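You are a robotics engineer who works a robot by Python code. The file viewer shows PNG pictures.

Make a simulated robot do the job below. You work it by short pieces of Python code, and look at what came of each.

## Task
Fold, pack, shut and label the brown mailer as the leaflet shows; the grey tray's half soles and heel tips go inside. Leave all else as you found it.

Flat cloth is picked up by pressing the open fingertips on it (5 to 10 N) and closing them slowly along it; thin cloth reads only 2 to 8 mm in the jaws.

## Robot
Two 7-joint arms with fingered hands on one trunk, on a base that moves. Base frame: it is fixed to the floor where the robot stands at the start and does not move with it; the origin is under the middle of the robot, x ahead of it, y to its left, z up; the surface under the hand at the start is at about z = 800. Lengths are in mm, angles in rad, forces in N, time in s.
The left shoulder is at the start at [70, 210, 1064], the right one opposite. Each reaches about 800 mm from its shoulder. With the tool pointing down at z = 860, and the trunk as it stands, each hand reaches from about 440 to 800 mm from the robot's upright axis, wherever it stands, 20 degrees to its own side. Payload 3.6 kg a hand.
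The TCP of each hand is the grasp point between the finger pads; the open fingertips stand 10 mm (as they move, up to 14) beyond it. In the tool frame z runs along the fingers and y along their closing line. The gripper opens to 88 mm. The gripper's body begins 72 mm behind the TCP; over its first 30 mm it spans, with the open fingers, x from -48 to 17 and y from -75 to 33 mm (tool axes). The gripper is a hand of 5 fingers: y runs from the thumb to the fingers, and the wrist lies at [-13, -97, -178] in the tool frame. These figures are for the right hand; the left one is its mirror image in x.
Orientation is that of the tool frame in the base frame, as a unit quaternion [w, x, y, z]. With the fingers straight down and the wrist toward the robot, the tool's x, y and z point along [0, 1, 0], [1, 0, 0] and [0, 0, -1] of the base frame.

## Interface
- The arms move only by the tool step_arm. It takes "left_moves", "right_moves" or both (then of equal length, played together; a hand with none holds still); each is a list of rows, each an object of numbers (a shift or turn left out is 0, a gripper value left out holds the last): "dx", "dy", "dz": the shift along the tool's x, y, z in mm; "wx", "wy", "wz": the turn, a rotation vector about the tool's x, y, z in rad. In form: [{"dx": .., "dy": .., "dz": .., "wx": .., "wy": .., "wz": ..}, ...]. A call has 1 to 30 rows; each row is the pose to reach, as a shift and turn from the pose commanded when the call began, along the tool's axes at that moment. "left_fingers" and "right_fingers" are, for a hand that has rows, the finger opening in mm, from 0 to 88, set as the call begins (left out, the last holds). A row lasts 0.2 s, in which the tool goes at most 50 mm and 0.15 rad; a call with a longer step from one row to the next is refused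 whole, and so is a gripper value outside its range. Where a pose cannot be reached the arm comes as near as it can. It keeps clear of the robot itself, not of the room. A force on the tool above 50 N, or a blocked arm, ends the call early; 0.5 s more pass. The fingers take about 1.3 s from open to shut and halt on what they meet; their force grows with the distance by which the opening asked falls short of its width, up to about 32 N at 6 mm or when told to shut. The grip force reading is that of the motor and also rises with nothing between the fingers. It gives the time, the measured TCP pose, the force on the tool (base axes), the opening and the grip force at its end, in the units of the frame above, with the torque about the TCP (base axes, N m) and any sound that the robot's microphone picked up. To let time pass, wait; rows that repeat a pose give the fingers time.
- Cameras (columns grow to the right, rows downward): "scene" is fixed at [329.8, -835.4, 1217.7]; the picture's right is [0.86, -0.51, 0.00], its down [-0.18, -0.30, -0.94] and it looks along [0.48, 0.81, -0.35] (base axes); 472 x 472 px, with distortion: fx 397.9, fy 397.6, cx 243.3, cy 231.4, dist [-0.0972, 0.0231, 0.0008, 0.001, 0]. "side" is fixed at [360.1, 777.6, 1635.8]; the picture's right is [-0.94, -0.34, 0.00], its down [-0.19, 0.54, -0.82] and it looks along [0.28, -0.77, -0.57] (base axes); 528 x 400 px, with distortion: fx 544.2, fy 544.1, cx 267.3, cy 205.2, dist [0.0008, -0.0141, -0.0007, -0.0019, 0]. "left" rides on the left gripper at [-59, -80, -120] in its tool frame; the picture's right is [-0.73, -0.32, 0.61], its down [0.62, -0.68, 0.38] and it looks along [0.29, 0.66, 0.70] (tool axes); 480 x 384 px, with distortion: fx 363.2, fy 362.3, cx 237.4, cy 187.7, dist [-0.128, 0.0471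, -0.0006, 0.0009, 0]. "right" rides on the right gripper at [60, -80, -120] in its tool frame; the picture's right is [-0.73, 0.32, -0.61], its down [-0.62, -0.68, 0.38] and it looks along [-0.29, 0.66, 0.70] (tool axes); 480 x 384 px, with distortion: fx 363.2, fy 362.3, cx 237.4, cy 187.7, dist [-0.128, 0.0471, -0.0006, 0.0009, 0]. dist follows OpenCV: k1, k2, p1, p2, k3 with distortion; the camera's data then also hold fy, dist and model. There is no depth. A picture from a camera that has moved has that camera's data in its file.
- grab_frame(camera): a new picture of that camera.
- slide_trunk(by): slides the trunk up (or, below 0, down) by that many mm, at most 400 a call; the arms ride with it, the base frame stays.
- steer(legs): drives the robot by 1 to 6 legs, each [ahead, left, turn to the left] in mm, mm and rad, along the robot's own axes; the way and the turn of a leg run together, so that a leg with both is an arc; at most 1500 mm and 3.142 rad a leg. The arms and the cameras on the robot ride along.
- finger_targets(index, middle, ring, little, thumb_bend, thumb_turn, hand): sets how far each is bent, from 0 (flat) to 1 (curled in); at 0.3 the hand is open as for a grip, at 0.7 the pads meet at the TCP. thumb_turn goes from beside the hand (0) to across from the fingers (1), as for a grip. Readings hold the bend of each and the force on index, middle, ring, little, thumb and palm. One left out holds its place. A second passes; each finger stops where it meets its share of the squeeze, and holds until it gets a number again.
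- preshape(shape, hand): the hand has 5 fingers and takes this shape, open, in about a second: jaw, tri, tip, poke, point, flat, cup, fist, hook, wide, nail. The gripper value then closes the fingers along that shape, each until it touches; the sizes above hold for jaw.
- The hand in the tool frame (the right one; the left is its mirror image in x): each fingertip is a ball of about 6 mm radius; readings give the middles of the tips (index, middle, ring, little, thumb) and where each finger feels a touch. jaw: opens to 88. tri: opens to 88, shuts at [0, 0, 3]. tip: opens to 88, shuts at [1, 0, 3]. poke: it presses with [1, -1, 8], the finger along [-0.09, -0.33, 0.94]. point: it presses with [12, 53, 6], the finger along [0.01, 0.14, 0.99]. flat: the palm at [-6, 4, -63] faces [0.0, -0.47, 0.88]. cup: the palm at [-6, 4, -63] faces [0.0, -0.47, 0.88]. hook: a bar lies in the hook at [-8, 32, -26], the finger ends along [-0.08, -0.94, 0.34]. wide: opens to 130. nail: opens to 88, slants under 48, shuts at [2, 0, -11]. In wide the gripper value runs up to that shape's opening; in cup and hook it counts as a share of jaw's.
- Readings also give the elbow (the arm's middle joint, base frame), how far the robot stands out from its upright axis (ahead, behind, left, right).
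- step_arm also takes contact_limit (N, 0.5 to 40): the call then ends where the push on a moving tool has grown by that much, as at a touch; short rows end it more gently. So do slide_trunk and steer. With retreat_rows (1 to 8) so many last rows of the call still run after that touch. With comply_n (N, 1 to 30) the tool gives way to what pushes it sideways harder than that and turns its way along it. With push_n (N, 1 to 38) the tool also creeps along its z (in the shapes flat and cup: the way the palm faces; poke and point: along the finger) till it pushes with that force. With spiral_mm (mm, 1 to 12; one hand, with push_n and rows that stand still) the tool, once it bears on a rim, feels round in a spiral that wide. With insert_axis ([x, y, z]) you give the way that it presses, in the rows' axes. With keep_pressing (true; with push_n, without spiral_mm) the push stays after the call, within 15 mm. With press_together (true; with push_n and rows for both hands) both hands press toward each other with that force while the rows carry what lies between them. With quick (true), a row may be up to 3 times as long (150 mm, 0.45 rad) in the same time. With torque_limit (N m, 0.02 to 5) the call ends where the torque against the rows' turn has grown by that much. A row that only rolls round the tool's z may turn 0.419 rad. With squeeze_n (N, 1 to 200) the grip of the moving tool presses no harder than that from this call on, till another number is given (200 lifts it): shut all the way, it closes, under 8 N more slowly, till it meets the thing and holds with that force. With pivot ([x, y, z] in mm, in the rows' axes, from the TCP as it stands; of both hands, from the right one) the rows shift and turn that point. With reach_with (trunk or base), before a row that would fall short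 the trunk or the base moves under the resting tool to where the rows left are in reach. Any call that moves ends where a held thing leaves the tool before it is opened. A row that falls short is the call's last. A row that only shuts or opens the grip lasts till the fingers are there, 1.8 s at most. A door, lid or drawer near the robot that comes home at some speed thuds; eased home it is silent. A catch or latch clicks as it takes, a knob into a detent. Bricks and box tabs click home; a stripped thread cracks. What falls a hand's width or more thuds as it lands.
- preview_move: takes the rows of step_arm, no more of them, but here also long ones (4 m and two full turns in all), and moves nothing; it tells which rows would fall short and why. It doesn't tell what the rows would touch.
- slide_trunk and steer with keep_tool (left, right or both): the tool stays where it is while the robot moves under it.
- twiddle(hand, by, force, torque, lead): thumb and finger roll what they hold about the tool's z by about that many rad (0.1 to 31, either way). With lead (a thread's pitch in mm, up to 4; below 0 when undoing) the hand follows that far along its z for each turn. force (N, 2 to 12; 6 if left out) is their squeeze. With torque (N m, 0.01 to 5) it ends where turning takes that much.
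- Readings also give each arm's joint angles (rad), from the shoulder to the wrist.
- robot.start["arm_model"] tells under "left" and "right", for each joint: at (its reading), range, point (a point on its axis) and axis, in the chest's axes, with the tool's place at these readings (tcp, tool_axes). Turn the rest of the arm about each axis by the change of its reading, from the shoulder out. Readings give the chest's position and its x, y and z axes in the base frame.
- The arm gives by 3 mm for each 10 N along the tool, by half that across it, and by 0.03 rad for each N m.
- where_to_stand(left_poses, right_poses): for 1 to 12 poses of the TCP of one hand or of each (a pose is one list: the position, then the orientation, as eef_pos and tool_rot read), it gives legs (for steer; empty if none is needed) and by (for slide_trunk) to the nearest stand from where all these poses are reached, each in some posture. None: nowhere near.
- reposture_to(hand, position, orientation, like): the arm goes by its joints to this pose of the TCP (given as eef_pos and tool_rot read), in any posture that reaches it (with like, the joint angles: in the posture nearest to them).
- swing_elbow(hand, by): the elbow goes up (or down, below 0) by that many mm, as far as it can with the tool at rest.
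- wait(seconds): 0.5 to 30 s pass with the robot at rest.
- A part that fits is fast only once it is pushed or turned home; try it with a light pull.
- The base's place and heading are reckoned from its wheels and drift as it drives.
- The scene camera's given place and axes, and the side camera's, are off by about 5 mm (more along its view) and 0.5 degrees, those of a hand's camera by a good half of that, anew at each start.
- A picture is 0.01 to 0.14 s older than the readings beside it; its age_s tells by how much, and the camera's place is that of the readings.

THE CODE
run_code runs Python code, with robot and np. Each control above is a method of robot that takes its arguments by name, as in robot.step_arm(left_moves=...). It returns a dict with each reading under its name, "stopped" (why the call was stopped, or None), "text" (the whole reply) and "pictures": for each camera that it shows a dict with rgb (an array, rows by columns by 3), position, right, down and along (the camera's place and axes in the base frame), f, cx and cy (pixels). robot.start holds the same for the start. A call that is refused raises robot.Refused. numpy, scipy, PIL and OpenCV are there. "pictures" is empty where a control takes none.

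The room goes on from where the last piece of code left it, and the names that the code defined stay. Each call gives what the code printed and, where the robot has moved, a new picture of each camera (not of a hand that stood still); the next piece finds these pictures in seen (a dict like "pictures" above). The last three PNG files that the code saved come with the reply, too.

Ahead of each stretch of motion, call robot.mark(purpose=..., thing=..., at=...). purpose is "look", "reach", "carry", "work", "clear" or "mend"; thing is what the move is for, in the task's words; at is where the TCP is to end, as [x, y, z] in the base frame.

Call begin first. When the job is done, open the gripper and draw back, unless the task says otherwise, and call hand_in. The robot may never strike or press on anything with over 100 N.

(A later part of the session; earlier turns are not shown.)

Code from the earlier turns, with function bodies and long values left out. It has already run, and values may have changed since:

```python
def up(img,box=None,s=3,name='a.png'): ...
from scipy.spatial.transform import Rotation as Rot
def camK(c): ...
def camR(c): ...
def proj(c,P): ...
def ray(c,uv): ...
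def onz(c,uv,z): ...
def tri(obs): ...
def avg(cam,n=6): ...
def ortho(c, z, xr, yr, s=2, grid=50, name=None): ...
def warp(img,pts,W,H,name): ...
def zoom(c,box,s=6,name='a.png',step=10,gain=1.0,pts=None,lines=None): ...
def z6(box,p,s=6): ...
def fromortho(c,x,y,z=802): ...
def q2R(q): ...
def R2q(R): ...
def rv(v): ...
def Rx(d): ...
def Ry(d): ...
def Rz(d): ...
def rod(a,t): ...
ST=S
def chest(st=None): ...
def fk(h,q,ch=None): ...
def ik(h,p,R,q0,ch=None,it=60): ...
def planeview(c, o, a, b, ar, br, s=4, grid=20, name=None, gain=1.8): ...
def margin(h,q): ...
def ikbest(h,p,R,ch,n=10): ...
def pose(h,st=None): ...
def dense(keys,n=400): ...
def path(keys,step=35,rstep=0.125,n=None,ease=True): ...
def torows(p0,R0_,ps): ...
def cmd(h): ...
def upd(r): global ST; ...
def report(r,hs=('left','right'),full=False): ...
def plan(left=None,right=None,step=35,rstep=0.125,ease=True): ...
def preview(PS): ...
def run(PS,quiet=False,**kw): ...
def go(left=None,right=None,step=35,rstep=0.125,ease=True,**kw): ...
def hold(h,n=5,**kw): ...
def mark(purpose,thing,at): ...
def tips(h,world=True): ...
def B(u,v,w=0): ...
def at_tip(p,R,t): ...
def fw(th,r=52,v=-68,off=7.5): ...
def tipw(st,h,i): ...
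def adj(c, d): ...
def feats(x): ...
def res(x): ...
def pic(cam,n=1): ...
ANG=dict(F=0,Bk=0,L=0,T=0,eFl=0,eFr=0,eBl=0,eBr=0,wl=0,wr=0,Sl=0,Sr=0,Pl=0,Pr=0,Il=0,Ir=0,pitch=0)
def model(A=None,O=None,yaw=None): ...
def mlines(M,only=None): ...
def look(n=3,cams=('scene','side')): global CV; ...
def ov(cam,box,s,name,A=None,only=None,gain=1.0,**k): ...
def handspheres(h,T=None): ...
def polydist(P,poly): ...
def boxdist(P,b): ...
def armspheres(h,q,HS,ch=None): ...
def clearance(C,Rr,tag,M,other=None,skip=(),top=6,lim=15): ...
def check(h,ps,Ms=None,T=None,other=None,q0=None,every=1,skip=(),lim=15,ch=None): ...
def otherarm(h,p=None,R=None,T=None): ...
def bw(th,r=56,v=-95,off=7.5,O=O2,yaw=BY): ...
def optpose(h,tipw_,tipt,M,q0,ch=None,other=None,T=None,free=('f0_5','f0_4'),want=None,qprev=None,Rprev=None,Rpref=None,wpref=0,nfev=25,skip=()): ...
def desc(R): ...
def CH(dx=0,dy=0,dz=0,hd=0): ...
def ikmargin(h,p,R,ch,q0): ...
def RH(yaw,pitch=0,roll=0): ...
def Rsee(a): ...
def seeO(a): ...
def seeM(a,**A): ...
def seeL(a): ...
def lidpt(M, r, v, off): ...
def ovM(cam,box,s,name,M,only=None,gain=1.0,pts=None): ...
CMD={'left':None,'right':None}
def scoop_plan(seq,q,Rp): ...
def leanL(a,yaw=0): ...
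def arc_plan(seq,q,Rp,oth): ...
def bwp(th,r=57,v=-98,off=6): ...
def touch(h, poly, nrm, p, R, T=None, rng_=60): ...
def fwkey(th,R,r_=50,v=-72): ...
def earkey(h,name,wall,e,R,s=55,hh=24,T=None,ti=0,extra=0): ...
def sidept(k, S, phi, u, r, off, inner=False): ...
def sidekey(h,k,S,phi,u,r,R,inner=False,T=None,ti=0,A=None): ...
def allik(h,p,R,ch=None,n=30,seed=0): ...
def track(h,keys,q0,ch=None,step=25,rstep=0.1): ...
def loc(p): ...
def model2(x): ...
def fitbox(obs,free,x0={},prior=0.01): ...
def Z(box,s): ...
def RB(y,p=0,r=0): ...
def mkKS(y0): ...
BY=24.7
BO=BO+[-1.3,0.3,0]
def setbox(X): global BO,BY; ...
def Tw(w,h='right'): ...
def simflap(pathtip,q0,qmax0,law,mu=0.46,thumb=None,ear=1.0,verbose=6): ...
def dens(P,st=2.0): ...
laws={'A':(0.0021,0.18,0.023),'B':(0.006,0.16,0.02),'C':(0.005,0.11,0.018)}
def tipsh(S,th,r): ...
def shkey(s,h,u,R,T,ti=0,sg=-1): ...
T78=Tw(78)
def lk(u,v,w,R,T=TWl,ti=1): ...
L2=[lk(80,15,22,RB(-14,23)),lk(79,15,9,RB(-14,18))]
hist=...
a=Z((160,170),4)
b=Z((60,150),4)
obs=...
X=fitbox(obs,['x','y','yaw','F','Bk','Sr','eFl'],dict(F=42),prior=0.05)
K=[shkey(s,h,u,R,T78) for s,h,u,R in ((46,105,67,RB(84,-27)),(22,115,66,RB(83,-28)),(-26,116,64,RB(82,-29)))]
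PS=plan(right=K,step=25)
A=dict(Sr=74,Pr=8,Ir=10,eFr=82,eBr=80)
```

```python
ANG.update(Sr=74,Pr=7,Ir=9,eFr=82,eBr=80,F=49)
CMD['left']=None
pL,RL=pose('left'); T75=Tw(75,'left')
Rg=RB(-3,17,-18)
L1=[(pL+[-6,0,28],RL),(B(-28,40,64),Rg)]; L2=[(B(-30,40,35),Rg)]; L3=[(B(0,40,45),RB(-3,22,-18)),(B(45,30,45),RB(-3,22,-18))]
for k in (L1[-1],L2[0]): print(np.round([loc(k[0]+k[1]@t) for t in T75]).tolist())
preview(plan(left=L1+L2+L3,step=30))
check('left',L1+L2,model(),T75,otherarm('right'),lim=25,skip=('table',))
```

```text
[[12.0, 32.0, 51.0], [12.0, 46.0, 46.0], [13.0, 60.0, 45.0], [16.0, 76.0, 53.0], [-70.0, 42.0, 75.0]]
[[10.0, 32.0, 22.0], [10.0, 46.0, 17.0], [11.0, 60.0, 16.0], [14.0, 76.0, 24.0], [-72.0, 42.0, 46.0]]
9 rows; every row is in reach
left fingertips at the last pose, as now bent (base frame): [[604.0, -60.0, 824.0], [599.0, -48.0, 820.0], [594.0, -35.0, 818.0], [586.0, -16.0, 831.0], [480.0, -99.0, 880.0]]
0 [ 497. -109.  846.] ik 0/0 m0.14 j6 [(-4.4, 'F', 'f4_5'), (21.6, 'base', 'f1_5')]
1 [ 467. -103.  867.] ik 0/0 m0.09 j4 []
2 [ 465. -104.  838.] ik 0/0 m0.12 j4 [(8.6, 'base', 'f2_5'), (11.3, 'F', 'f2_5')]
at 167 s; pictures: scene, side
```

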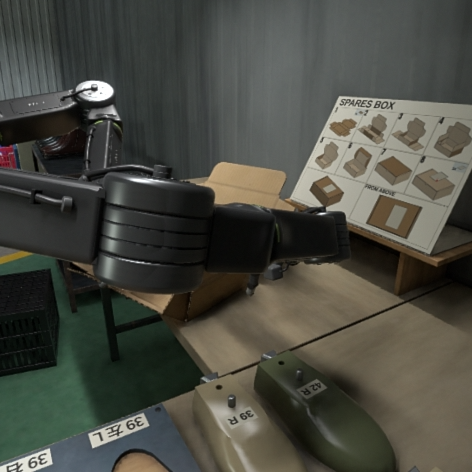

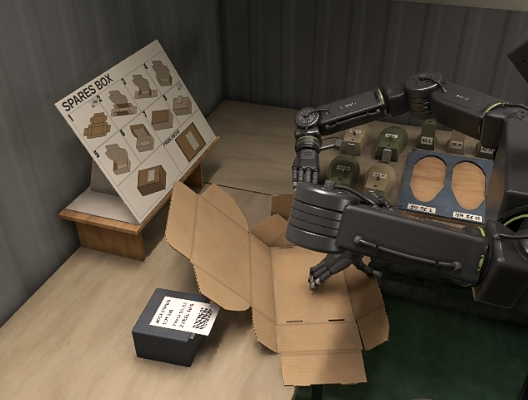

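```python
mark('reach','brown mailer front wall',L2[0][0])
r=go(left=[(pL+[-8,0,40],RL)],step=25,ease=False); CMD['left']=None
r=go(left=[(B(-29,40,60),Rg)],step=14,left_fingers=75)
print(np.round([loc(t) for t in tips('left')]),ST['left_fingertips'])
look(2,('side','right','left'))
ov('side',(240,200,420,400),5,'a.png',gain=1.3)
ov('right',(0,0,300,240),3,'c.png',gain=1.6,only=('Sr','Ir','eFr','F','eFl'))
```

```text
t 168.2 stopped None [] {"left joints allow a turn about the tool's z of": [1.222, -1.571]}
  left [494.7, -107.7, 852.1] F [-0.5, -0.2, -0.5] w 128.7 ff [0.0, 0.0, 0.0, 0.1, 0.0, 0.0]  err [-0.5  1.7 -6.4] 1.6deg q [1.86, 0.22, -2.06, 2.17, 1.26, -1.24, 2.18]
t 169.9 stopped None [] {"left joints allow a turn about the tool's z of": [6.283, -0.524]}
  left [467.3, -104.4, 863.2] F [0.1, -0.1, 0.6] w 77.4 ff [0.0, 0.0, 0.1, 0.1, 0.0, 0.0]  err [ 1.5 -0.9  0.2] 0.1deg q [1.85, 0.33, -2.09, 2.43, 0.96, -1.24, 2.74]
[[ 13.  31.  47.]
 [ 12.  44.  43.]
 [ 13.  58.  40.]
 [ 19.  76.  49.]
 [-72.  40.  71.]] [[-4.6, 43.1, 2.3], [8.4, 42.9, 2.6], [22.5, 44.0, 0.4], [37.6, 46.2, -14.4], [0.1, -45.7, 2.7]]
at 170 s; pictures: scene, left, side, a.png, c.png
```

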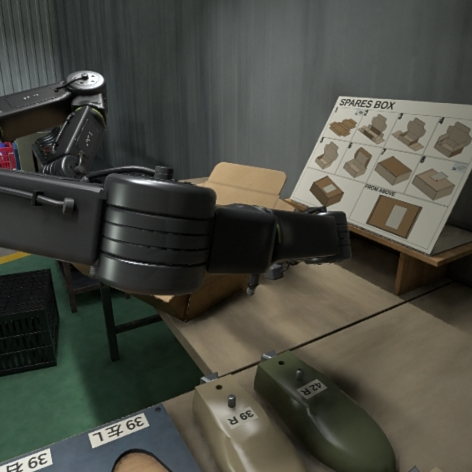

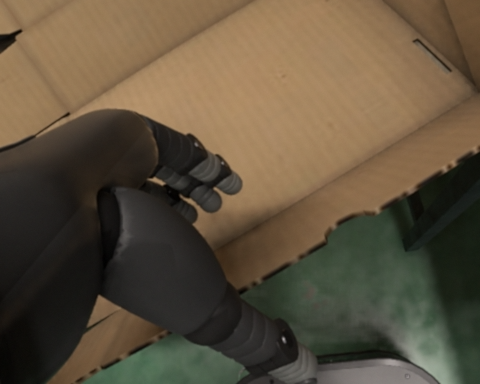

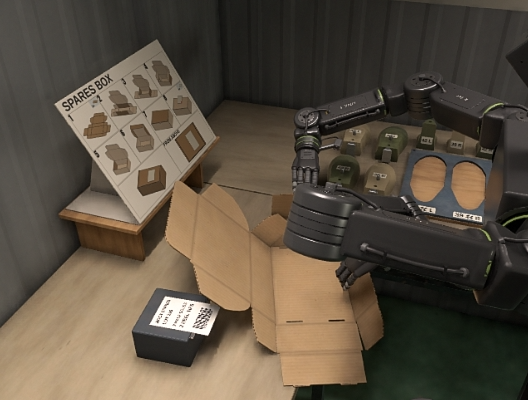

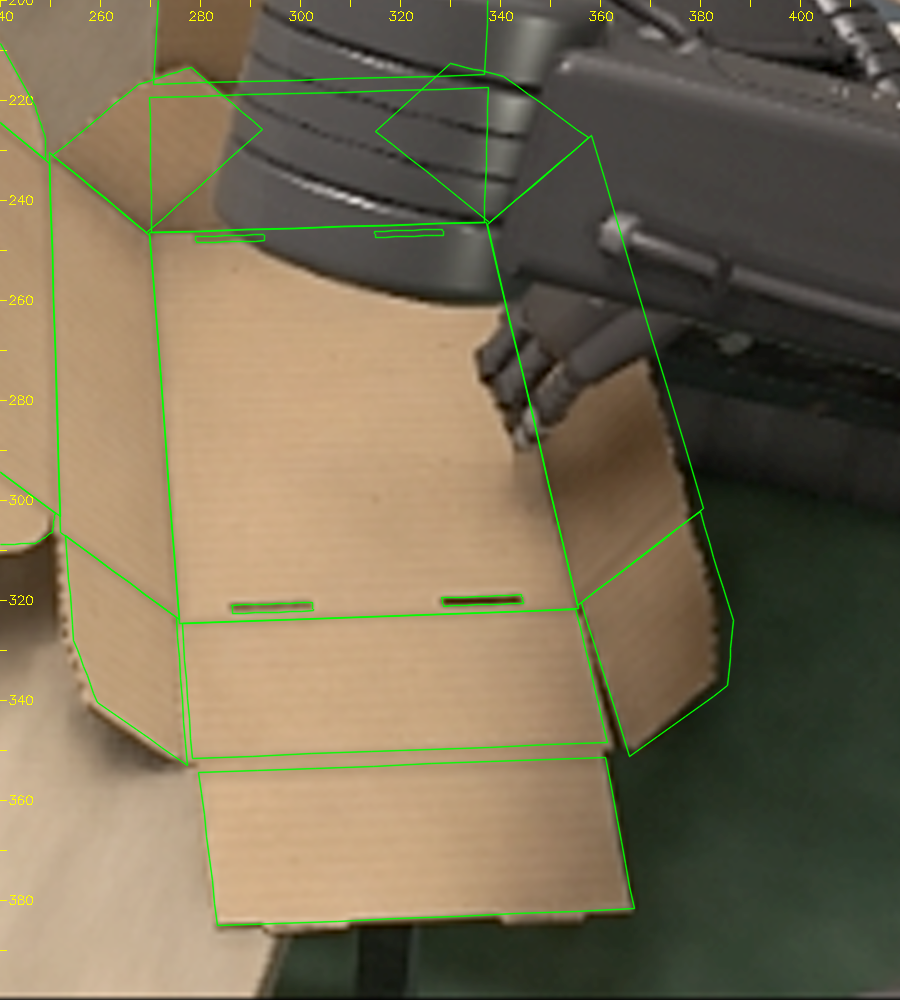

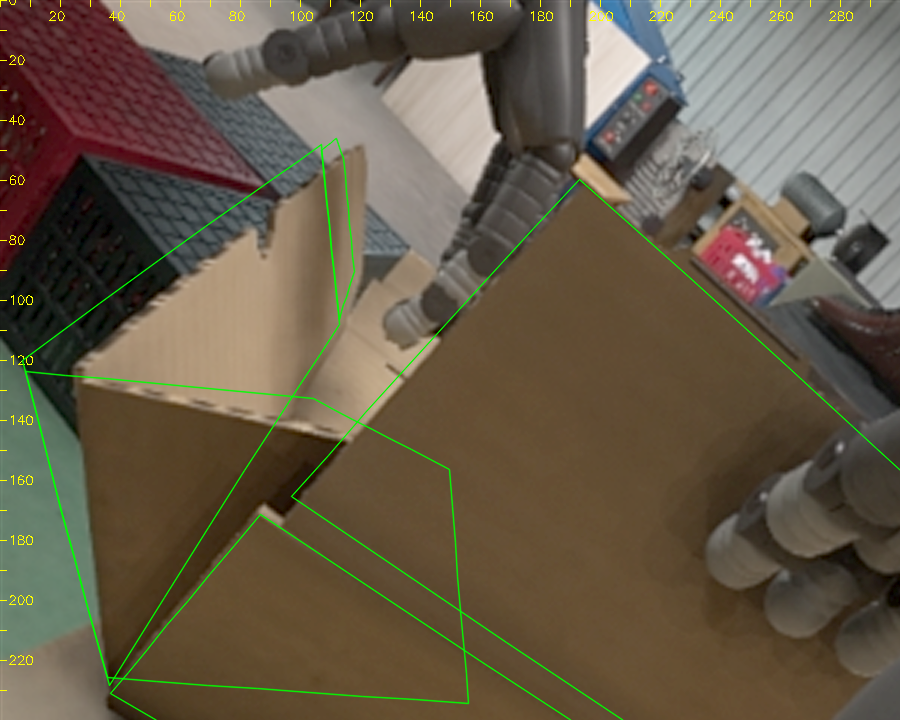

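```python
ANG.update(F=58)
cp,cR=chest(); qR=np.array(ST['right_joint angles']); qL=np.array(ST['left_joint angles'])
def rk(by,o):
    global BO,BY
    s=(BO.copy(),BY); BO,BY=o,by
    ks=[shkey(-26,116,64,RB(78,-27),T78),shkey(30,128,66,RB(78,-30),T78),shkey(60,86,68,RB(84,-25),T78),(B(74,-122,32),RB(88,0))]
    BO,BY=s; return ks
for d in ([0,0,0],[0,0,80],[0,0,150],[-40,0,80]):
    ch=(cp+d,cR); out=[]
    for u,v,pi,ro in ((-30,40,3,-20),(-30,40,3,-32),(0,40,2,-20),(0,40,2,-32),(0,25,2,-32)):
        q,m=ikmargin('left',B(u,v,42),RB(0,pi,ro),ch,qL); out.append((round(float(m),2),int(margin('left',q).argmin()+1)))
    q=qR; o2=[]
    for k in rk(BY,BO): q,m=ikmargin('right',*k,ch,q); o2.append(round(float(m),2))
    print(d,out,o2)
```

```text
[0, 0, 0] [(-14.53, 7), (-30.5, 7), (0.0, 6), (-15.74, 7), (-14.5, 7)] [0.22, 0.37, 0.39, 0.46]
[0, 0, 80] [(-19.51, 6), (-28.15, 7), (-6.37, 6), (-14.26, 7), (-12.98, 7)] [0.23, 0.38, 0.39, 0.5]
[0, 0, 150] [(-13.9, 7), (-3.16, 6), (0.0, 6), (0.0, 6), (0.0, 6)] [0.19, 0.35, 0.35, 0.5]
[-40, 0, 80] [(0.0, 6), (-5.78, 6), (0.0, 6), (0.01, 6), (0.01, 6)] [0.09, 0.26, 0.26, 0.43]
at 170 s; pictures: none, as the robot has not moved
```

```python
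for d in ([0,0,0],[0,0,80]):
    ch=(cp+d,cR); out=[]
    for p,ya,pi,ro in (((468,-100,848),8,4,-18),((468,-100,848),8,8,-22),((485,-85,848),6,3,-18),((500,-75,848),5,2,-18),((500,-75,848),5,2,-26)):
        q,m=ikmargin('left',np.array(p,float),RH(ya,pi,ro),ch,qL); out.append((round(float(m),2),int(margin('left',q).argmin()+1)))
    q=qR; o2=[]
    for k in rk(5,np.array([503,-115,803.])): q,m=ikmargin('right',*k,ch,q); o2.append(round(float(m),2))
    print(d,out,o2)
for ks in ([(np.array([470,-100,848.]),RH(10,8,-20)),(np.array([500,-75,848.]),RH(5,2,-20))],):
    preview(plan(left=ks,step=20))
```

```text
[0, 0, 0] [(0.03, 4), (0.03, 4), (0.04, 4), (0.06, 4), (0.03, 4)] [0.6, 0.59, 0.65, 0.5]
[0, 0, 80] [(0.0, 6), (0.08, 6), (0.06, 6), (0.1, 6), (0.2, 4)] [0.64, 0.72, 0.66, 0.5]
5 rows; every row is in reach
left fingertips at the last pose, as now bent (base frame): [[544.0, -77.0, 846.0], [543.0, -64.0, 841.0], [542.0, -49.0, 839.0], [542.0, -31.0, 848.0], [456.0, -80.0, 847.0]]
at 170 s; pictures: scene, side
```

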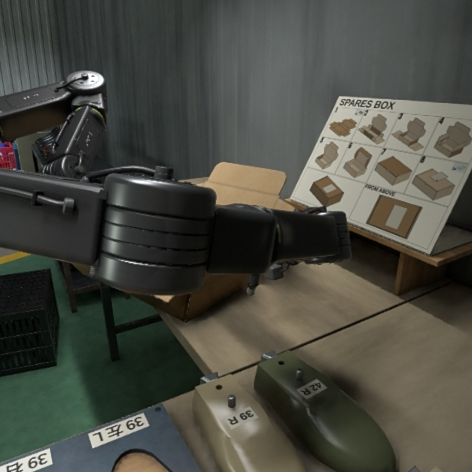

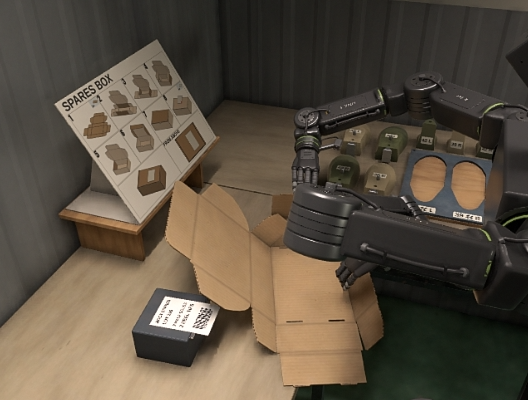

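```python
mark('reach','brown mailer front wall',(468,-101,847))
r=go(left=[(np.array([469,-101,847.]),RH(14,10,-19))],step=12)
print(np.round([loc(t) for t in tips('left')]))
O2,Y2=np.array([503,-115,803.]),5.
kR=rk(Y2,O2)[0]
PL=path([cmd('left'),(np.array([500,-75,849.]),RH(5,2,-20))],20,0.1,6); PL+=[PL[-1]]*2
PR=[cmd('right')]*2+path([cmd('right'),kR],35,0.125,6)
mark('work','brown mailer front wall',PL[-1][0])
if not r['stopped'] and np.linalg.norm(r['left_ft_force'])<2.5:
    r=run({'left':PL,'right':PR},left_fingers=0)
    print(ST['left_fingertips'],ST['left_touch'],ST['left_ft_torque'])
look(2,('side','right','left','scene'))
A=dict(F=90)
ov('side',(160,150,400,400),4,'a.png',A,O=O2,yaw=Y2)
ov('scene',(60,150,300,350),4,'b.png',A,O=O2,yaw=Y2,gain=1.3)
```

```text
t 171.0 stopped None [] {'right_touch': [[8.6, 49.0, 8.6], None, None, None, None], "left joints allow a turn about the tool's z of": [6.283, -0.524]}
  left [469.5, -101.4, 846.4] F [-0.3, 0.1, -0.1] w 74.8 ff [0.1, 0.0, 0.0, 0.0, 0.1, 0.0]  err [ 0.5 -0.4 -0.6] 0.4deg q [1.81, 0.28, -2.18, 2.45, 0.75, -1.29, 2.77]
[[ 17.  28.  34.]
 [ 17.  42.  31.]
 [ 20.  55.  28.]
 [ 22.  73.  37.]
 [-68.  46.  49.]]
t 174.1 stopped None [] {'left_touch': [[-4.2, -5.0, 0.8], [4.8, -3.9, 4.7], None, None, [-0.7, -8.9, -0.7]], "left joints allow a turn about the tool's z of": [6.283, -0.698], "right joints allow a turn about the tool's z of": [0.698, -5.061]}
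  left [500.6, -75.7, 848.7] F [0.5, 0.9, -0.1] w 9.6 ff [14.9, 3.3, 0.0, 0.1, 17.9, 0.0]  err [ 0.6 -0.7 -0.3] 0.3deg q [1.83, 0.43, -2.27, 2.47, 0.5, -1.23, 2.59]
  right [578.5, -300.5, 901.5] F [0.3, -0.9, -0.3] w 77.2 ff [0.2, 0.1, 0.0, 0.0, 0.0, 0.0]  err [-1.5  0.6  0.6] 0.3deg q [1.55, 1.27, -1.87, 1.84, -0.44, 0.82, 1.57]
[[-4.1, -2.2, 0.3], [8.2, -1.1, -1.4], [23.3, 1.2, 0.1], [35.6, 2.1, -10.5], [-0.9, -11.5, -0.4]] [[-4.2, -5.0, 0.8], [4.8, -3.9, 4.7], None, None, [-0.7, -8.9, -0.7]] [-0.01, -0.07, 0.07]
at 174 s; pictures: scene, right, left, side, a.png, b.png
```

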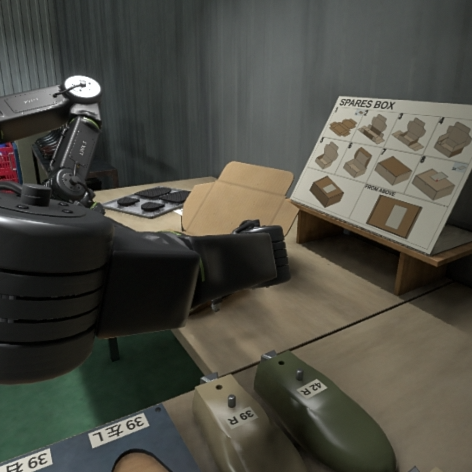

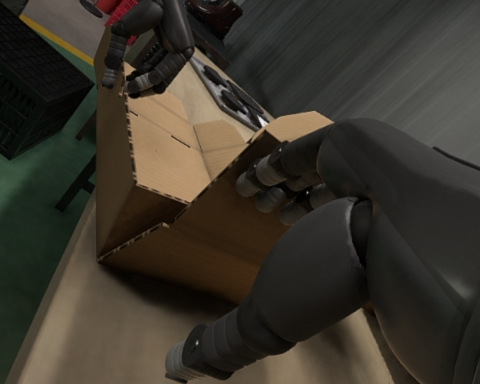

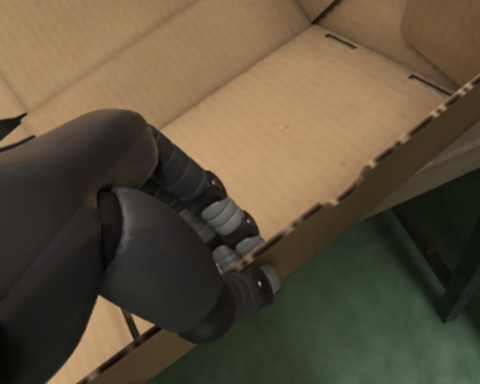

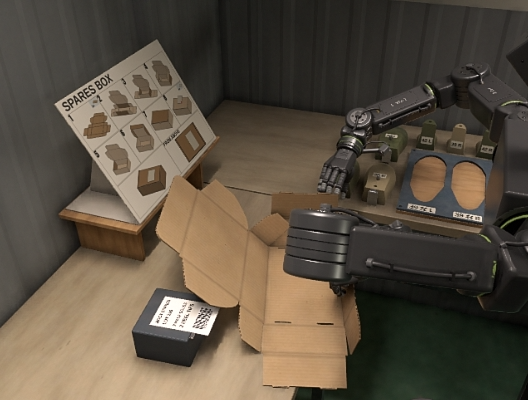

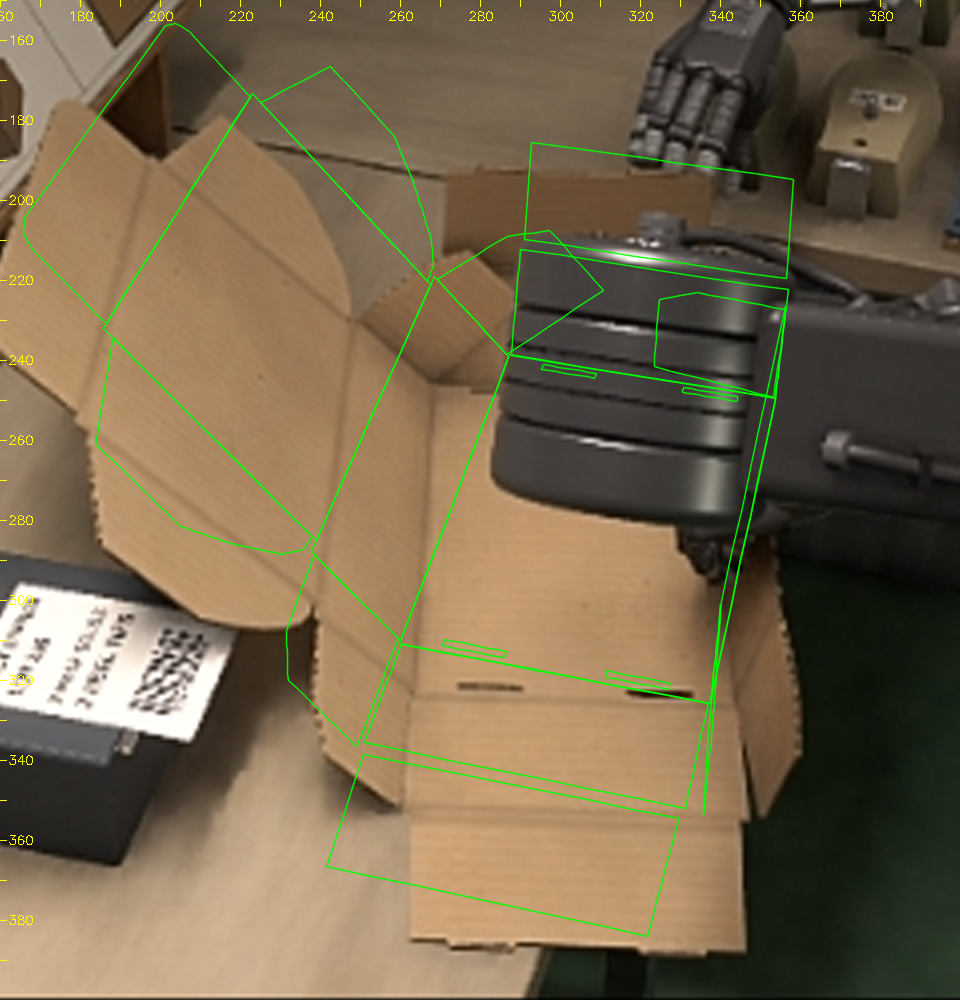

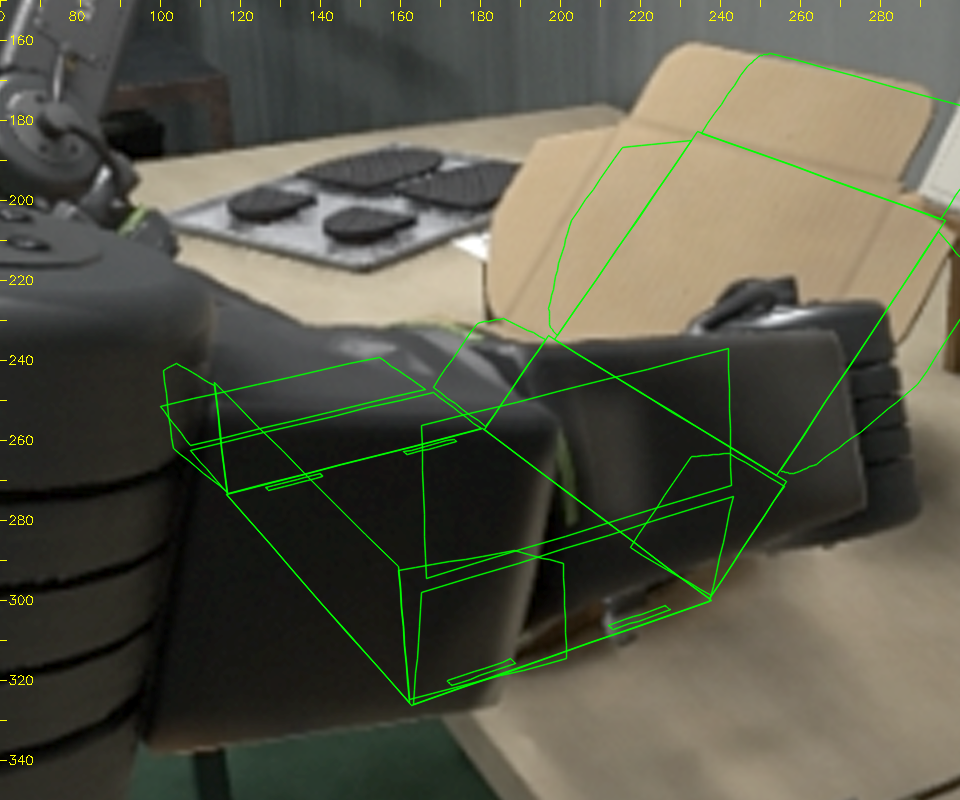

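```python
look(3,('side','right','left','scene'))
zoom(CV['right'],(60,0,340,290),3.4,'c.png',gain=1.7); zoom(CV['left'],(0,0,480,384),2,'b.png',gain=1.3)
a=Z((160,150),4); c=Z((0,0),1)
obs=[('side','slot0l',None,a(659,694)),('side','slot1l',None,a(490,687)),('side','Il',1,a(746,949)),('side','Il',2,a(411,940)),('side','Bk',2,a(356,318)),('side','L',2,a(165,160)),('side','wr',5,a(221,115)),('side','eBl',1,a(400,808)),('side','eFl',2,a(802,752)),('side','eFl',1,a(762,818)),('side','Ir',2,a(445,177)),('side','Ir',1,a(711,176)),('side','base',2,a(434,384)),
('right','base',3,c(98,261)),('right','F',2,c(135,184)),('right','Sr',1,c(163,224)),('left','slot1r',None,c(341,41)),('left','slot0r',None,c(430,85))]
X=fitbox(obs,['x','y','yaw','F','Bk','Sr','Pr','eFl','pitch'],dict(F=68,yaw=17),prior=0.05)
M=model2(X); ovM('side',(160,150,400,400),4,'a.png',M)
```

```text
{'x': 516.7, 'y': -114.3, 'yaw': 17.3, 'F': 74.4, 'Bk': 48.1, 'Sr': 71.8, 'Pr': 15.0, 'eFl': -5.8, 'pitch': -0.8}
[[0.2, -0.5], [0.1, 0.3], [0.0, -0.6], [-0.3, -0.7], [-0.2, -0.4], [-2.0, -1.5], [0.5, 0.3], [0.9, 0.2], [-0.3, -0.4], [0.3, 0.4], [-0.4, -0.6], [-0.1, 0.5], [0.5, 0.1], [0.5, -0.3], [-0.1, -1.3], [1.3, 0.0], [-0.1, 1.2], [0.3, 1.3]]
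at 174 s; pictures: c.png, b.png, a.png
```

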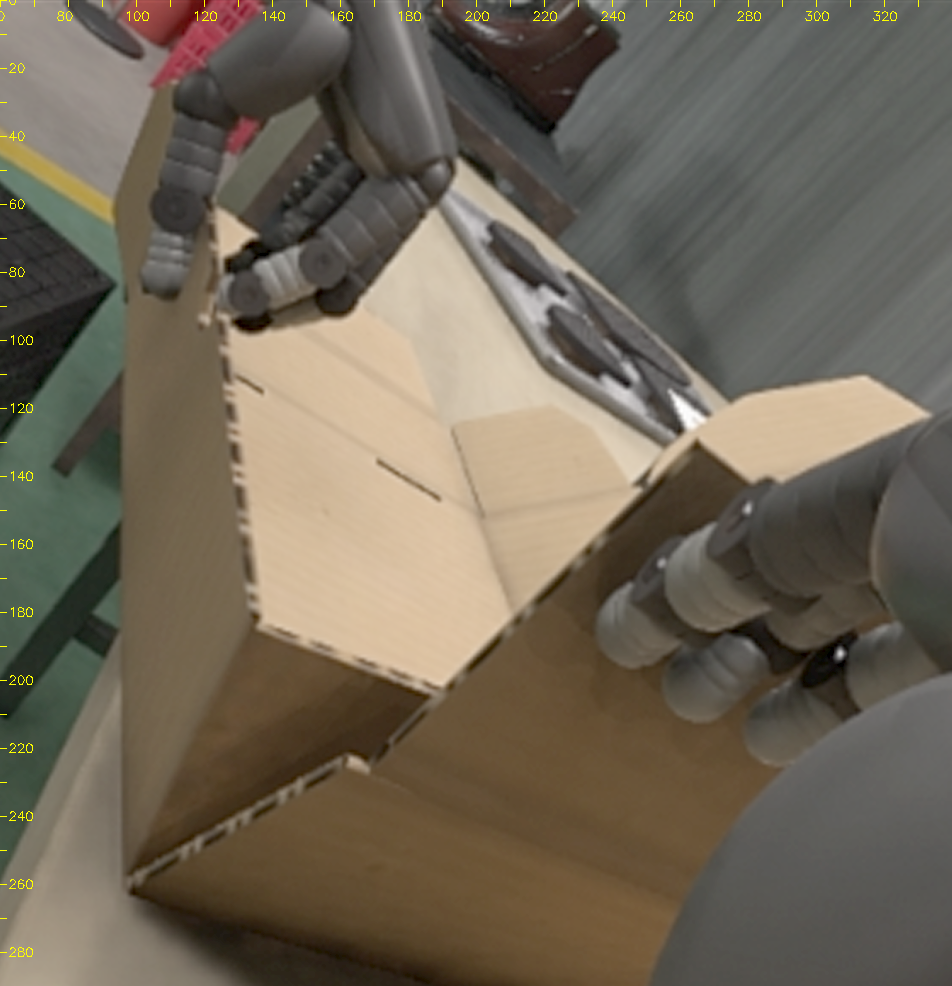

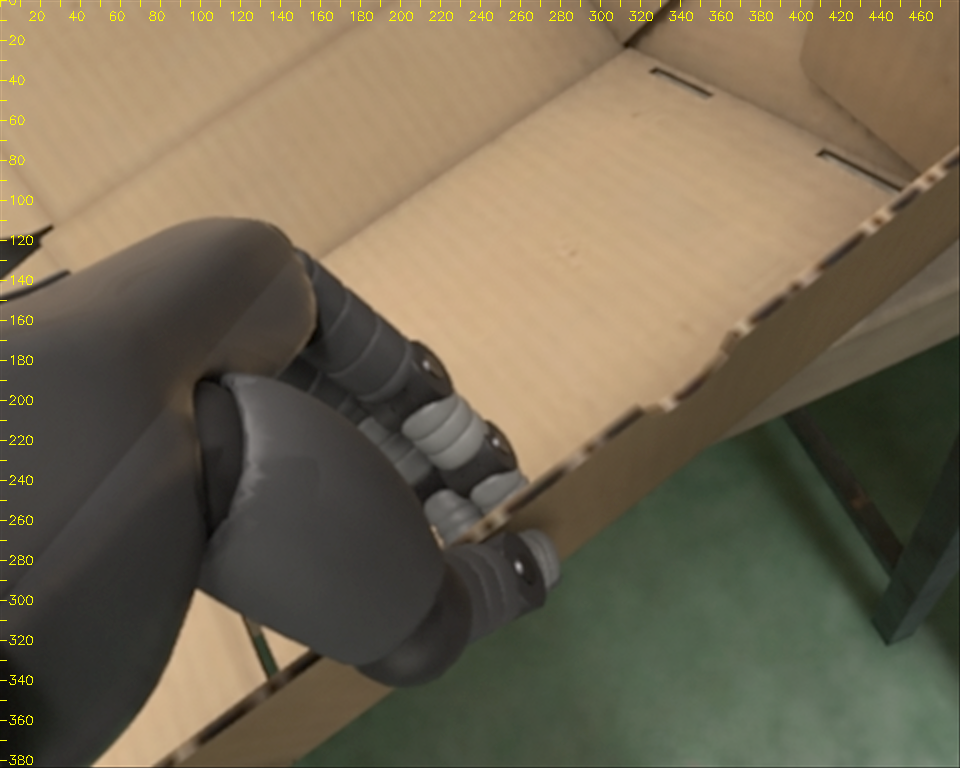

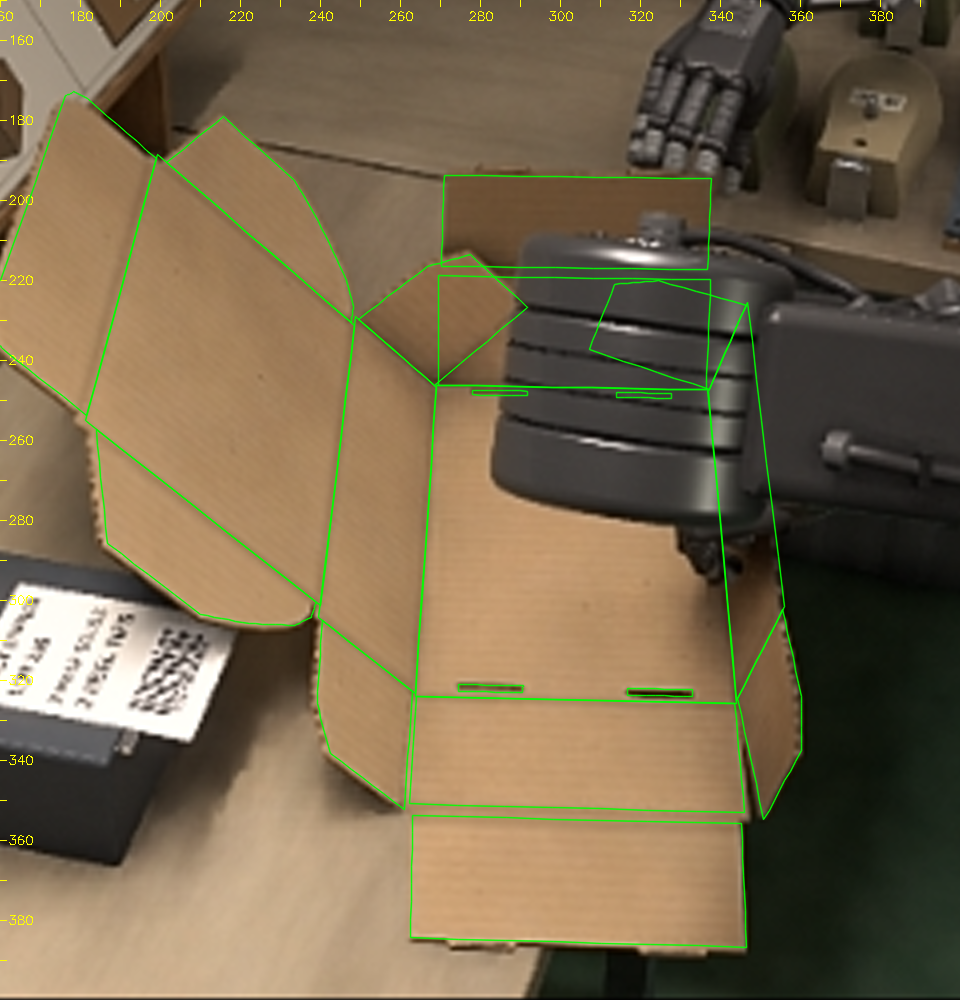

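```python
X['pitch']=0; setbox(X); ANG.update(Pr=10,Ir=12)
V=Rz(BY)@np.array([0,1.,0]); U=Rz(BY)@np.array([1.,0,0])
pL,RL=cmd('left'); piv=pL+RL@np.array([-2,-7,0.]); print(loc(piv))
def rotabout(k,piv,axis,deg,shift=(0,0,0)):
    Q=Rot.from_rotvec(np.radians(deg)*np.array(axis)).as_matrix(); return (piv+Q@(k[0]-piv)+np.array(shift,float),Q@k[1])
kL=rotabout((pL,RL),piv,V,17,12*U+[0,0,1.5]); print(desc(kL[1]))
kR=shkey(-20,119,62,RB(80,-30),T78)
PS=plan(left=[kL],right=[kR],step=16,rstep=0.07); preview(PS)
mark('work','brown mailer front wall',kL[0])
r=run(PS)
look(2,('side','right','left'))
A=dict(F=90,Sr=78,Pr=8,Ir=10,eFr=87)
ov('side',(230,170,400,400),4.5,'a.png',A)
ov('right',(0,0,340,340),3,'c.png',A,gain=1.6,only=('Sr','Ir','eFr','F','eFl'))
```

```text
[-11.4  42.2  46.9]
yaw 4 pitch 19 roll -24
6 rows; every row is in reach
left fingertips at the last pose, as now bent (base frame): [[510.0, -76.0, 850.0], [509.0, -64.0, 846.0], [507.0, -51.0, 840.0], [509.0, -34.0, 843.0], [500.0, -73.0, 853.0]]
right fingertips at the last pose, as now bent (base frame): [[618.0, -234.0, 922.0], [632.0, -231.0, 922.0], [646.0, -231.0, 925.0], [659.0, -237.0, 936.0], [633.0, -311.0, 878.0]]
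t 176.1 stopped None [] {'left_touch': [[-5.0, -7.3, 1.7], [8.5, -6.9, 6.5], None, None, [-1.1, -11.9, -3.1]], "left joints allow a turn about the tool's z of": [6.283, -2.269], "right joints allow a turn about the tool's z of": [1.222, -0.349]}
  left [511.9, -72.0, 849.8] F [-1.8, 0.6, 3.2] w 0.0 ff [17.7, 12.9, 0.0, 0.0, 32.3, 0.0]  err [ 1.  -0.4  1.4] 0.7deg q [1.8, 0.62, -2.17, 2.34, 0.84, -0.92, 2.28]
  right [626.6, -271.1, 902.6] F [0.6, 0.3, 1.0] w 76.9 ff [0.3, 0.0, 0.1, 0.0, 0.0, 0.1]  err [-2.5  2.3  0.8] 0.3deg q [1.53, 0.96, -1.87, 1.46, -0.28, 1.12, 1.39]
at 176 s; pictures: scene, right, left, side, a.png, c.png
```

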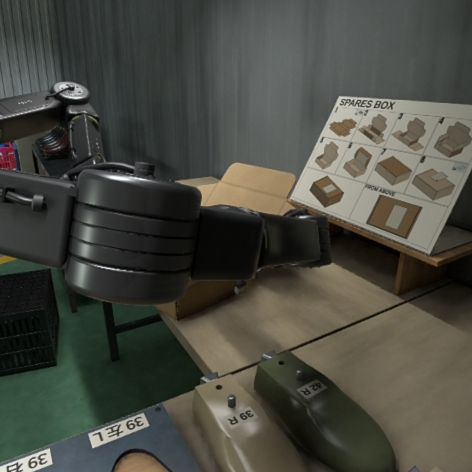

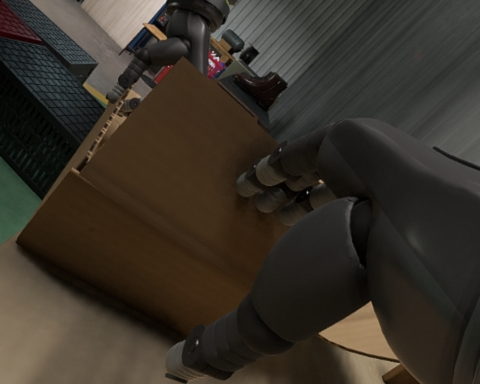

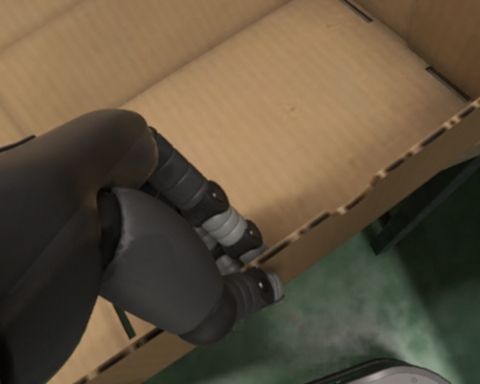

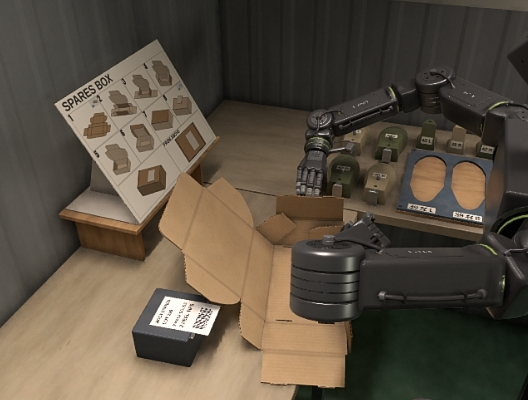

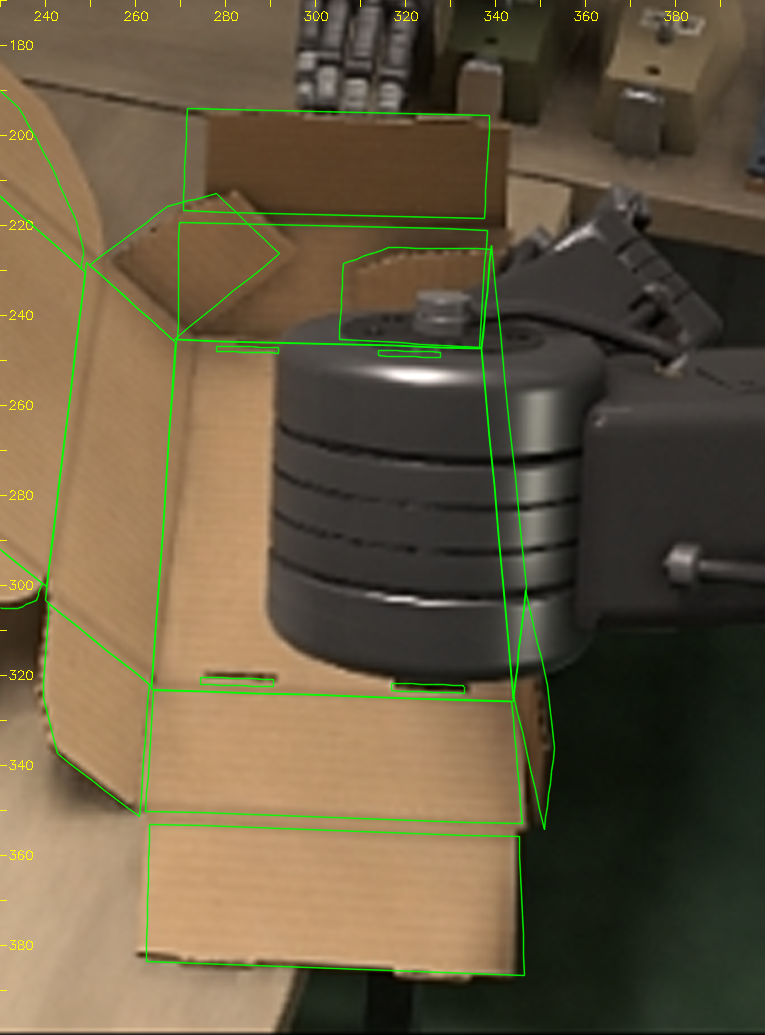

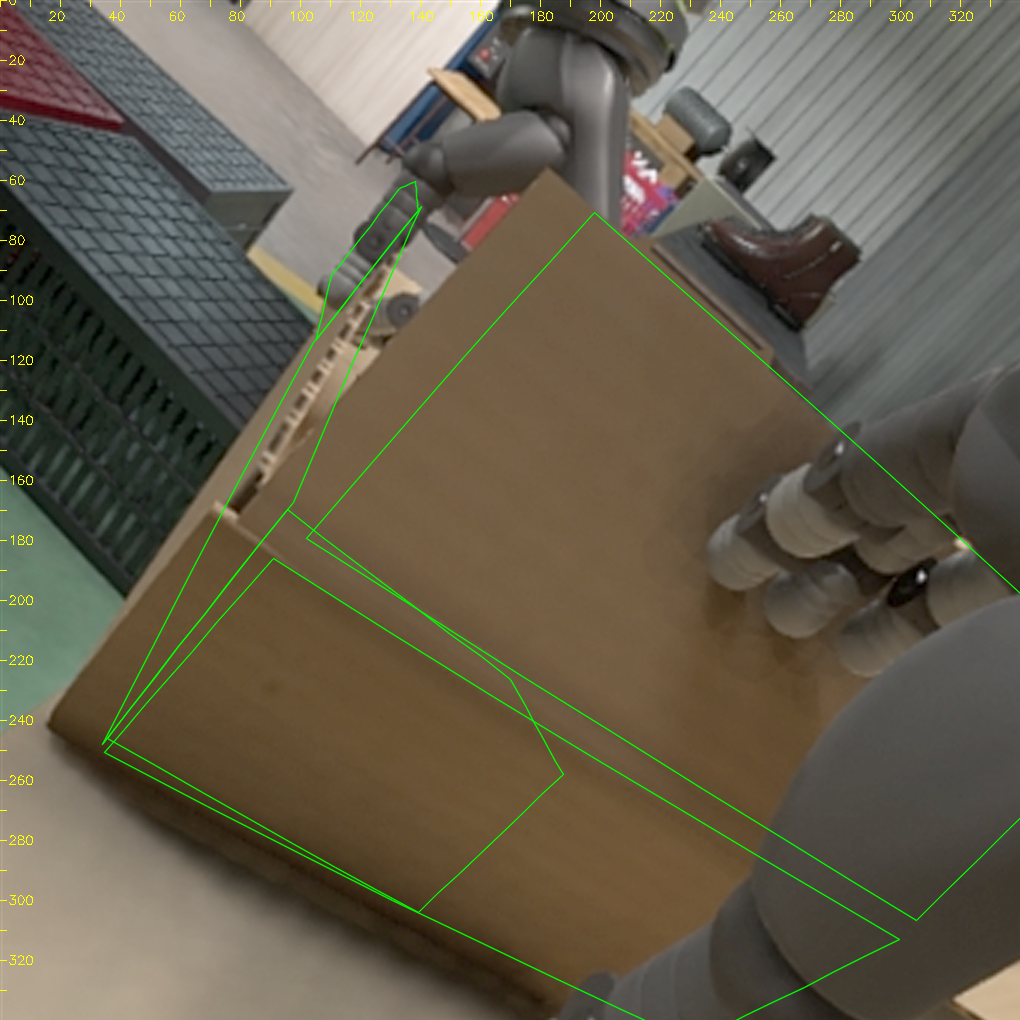

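```python
a=Z((230,170),4.5); c=Z((0,0),3); d=Z((0,0),1)
obs=[('side','slot1l',None,a(238,676)),('side','Il',1,a(516,975)),('side','Il',2,a(137,953)),('side','Bk',2,a(108,253)),('side','eBl',1,a(137,808)),('side','Ir',2,a(206,114)),('side','Ir',1,a(510,122)),('side','base',2,a(193,335)),
('right','base',3,c(50,720)),('right','Sr',1,c(220,508)),('right','Ir',1,c(549,170)),('left','slot1r',None,d(358,11)),('left','slot0r',None,d(449,84))]
X=fitbox(obs,['x','y','z','yaw','Bk','Sr','Pr','pitch','roll'],dict(F=91,Sr=78,yaw=15),prior=0.05)
M=model2(X); print(np.round(M['base'],1)); ovM('side',(160,150,400,400),4,'a.png',M); ovM('scene',(130,230,280,340),6,'b.png',M,gain=1.5); ovM('left',(0,0,480,384),2,'c.png',M,only=('base','F','slot0r','slot1r'))
```

```text
{'x': 511.0, 'y': -117.5, 'z': 802.0, 'yaw': 15.1, 'Bk': 49.0, 'Sr': 78.8, 'Pr': 10.3, 'pitch': -0.8, 'roll': -0.5}
[[0.6, -0.0], [-0.6, -0.0], [0.1, -0.1], [0.1, 0.1], [0.1, 0.1], [-0.2, -0.2], [-0.4, 0.2], [0.9, -0.5], [-0.2, 0.3], [0.3, 0.8], [0.1, -1.1], [-0.7, 0.0], [-0.1, 0.5]]
[[ 478.3    3.6  802. ]
 [ 636.1   46.2  799.5]
 [ 701.6 -196.1  801.9]
 [ 543.7 -238.7  804.3]]
Traceback (most recent call last):
  File "code110", line 5, in <module>
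    M=model2(X); print(np.round(M['base'],1)); ovM('side',(160,150,400,400),4,'a.png',M); ovM('scene',(130,230,280,340),6,'b.png',M,gain=1.5); ovM('left',(0,0,480,384),2,'c.png',M,only=('base','F','slot0r','slot1r'))
                                                                                          ~~~^^^^^^^^^^^^^^^^^^^^^^^^^^^^^^^^^^^^^^^^^^^^^^^^
  File "code37", line 13, in ovM
    def ovM(cam,box,s,name,M,only=None,gain=1.0,pts=None): zoom(CV[cam],box,s,name,lines=mlines(M,only),gain=gain,pts=pts)
                                                                ~~^^^^^
KeyError: 'scene'
at 176 s; pictures: a.png
```

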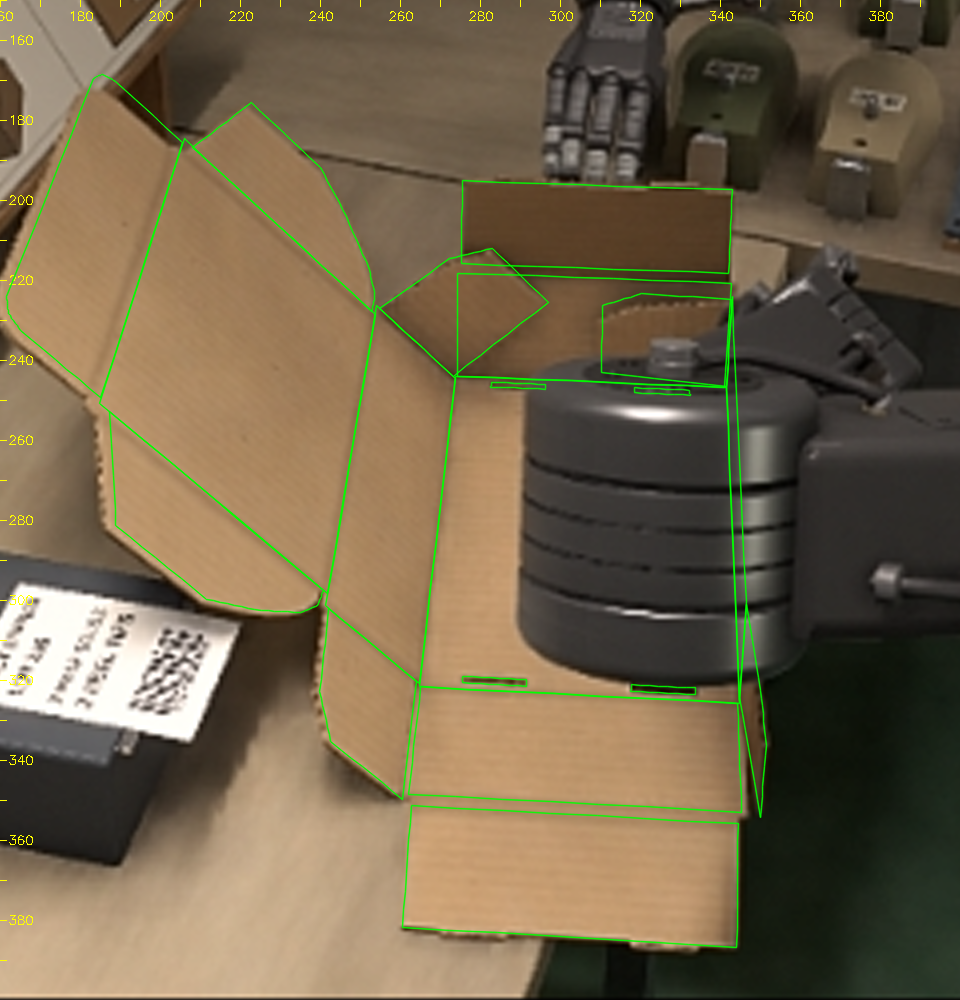

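```python
X['pitch']=0; setbox(X); ANG.update(F=91)
CMD['right']=None
K=[shkey(*tipsh(*p),u,R,T78) for p,u,R in (((90,22,49),70,RB(82,-30)),((91,40,51),70,RB(83,-29)),((91,60,52),70,RB(84,-27)),((91,79,53),70,RB(85,-25)))]
for k in K: print(np.round([loc(k[0]+k[1]@t) for t in T78[[0,1,4]]]).tolist())
mark('work','brown mailer right inner wall',K[-1][0])
r=go(right=K,step=12,rstep=0.08,contact_limit=9)
print(np.round([loc(t) for t in tips('right')],1),ST['left_ft_force'])
look(2,('side','right','scene','left'))
A=dict(Sr=91,Pr=39,Ir=40,eFr=90,eBr=125)
ov('side',(240,190,370,270),7.5,'a.png',A,gain=1.6)
ov('right',(0,0,480,384),2,'c.png',A,gain=1.6,only=('Sr','Ir','eFr','F'))
ov('left',(0,0,480,384),2,'b.png',A,gain=1.6,only=('Sr','Ir','eFr','F','eBr','base'))
```

```text
[[70.0, -113.0, 125.0], [84.0, -114.0, 124.0], [64.0, -191.0, 81.0]]
[[70.0, -94.0, 119.0], [84.0, -95.0, 119.0], [65.0, -173.0, 77.0]]
[[70.0, -79.0, 107.0], [84.0, -79.0, 107.0], [67.0, -159.0, 67.0]]
[[70.0, -69.0, 91.0], [84.0, -69.0, 91.0], [68.0, -150.0, 54.0]]
t 179.9 stopped None [] {'left_touch': [[-5.0, -7.3, 2.1], [10.2, -7.2, 5.4], None, None, [-1.0, -12.9, -3.2]], 'right_touch': [[4.8, 44.1, 8.1], [-5.5, 48.2, 8.8], None, None, None], "right joints allow a turn about the tool's z of": [1.047, -0.873]}
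  right [610.7, -206.9, 879.1] F [0.9, -3.7, 3.9] w 77.5 ff [1.5, 4.3, 0.0, 0.0, 0.0, 0.1]  err [ 2.  -1.6  1.4] 0.4deg q [1.53, 0.86, -1.9, 1.58, -0.38, 0.93, 1.46]
[[  71.3  -69.7   92.4]
 [  85.9  -70.3   92.5]
 [  98.9  -73.    95.2]
 [ 110.9  -81.3  107.3]
 [  70.  -152.5   54.3]] [-0.4, 1.8, -0.2]
at 180 s; pictures: scene, right, side, a.png, c.png, b.png
```

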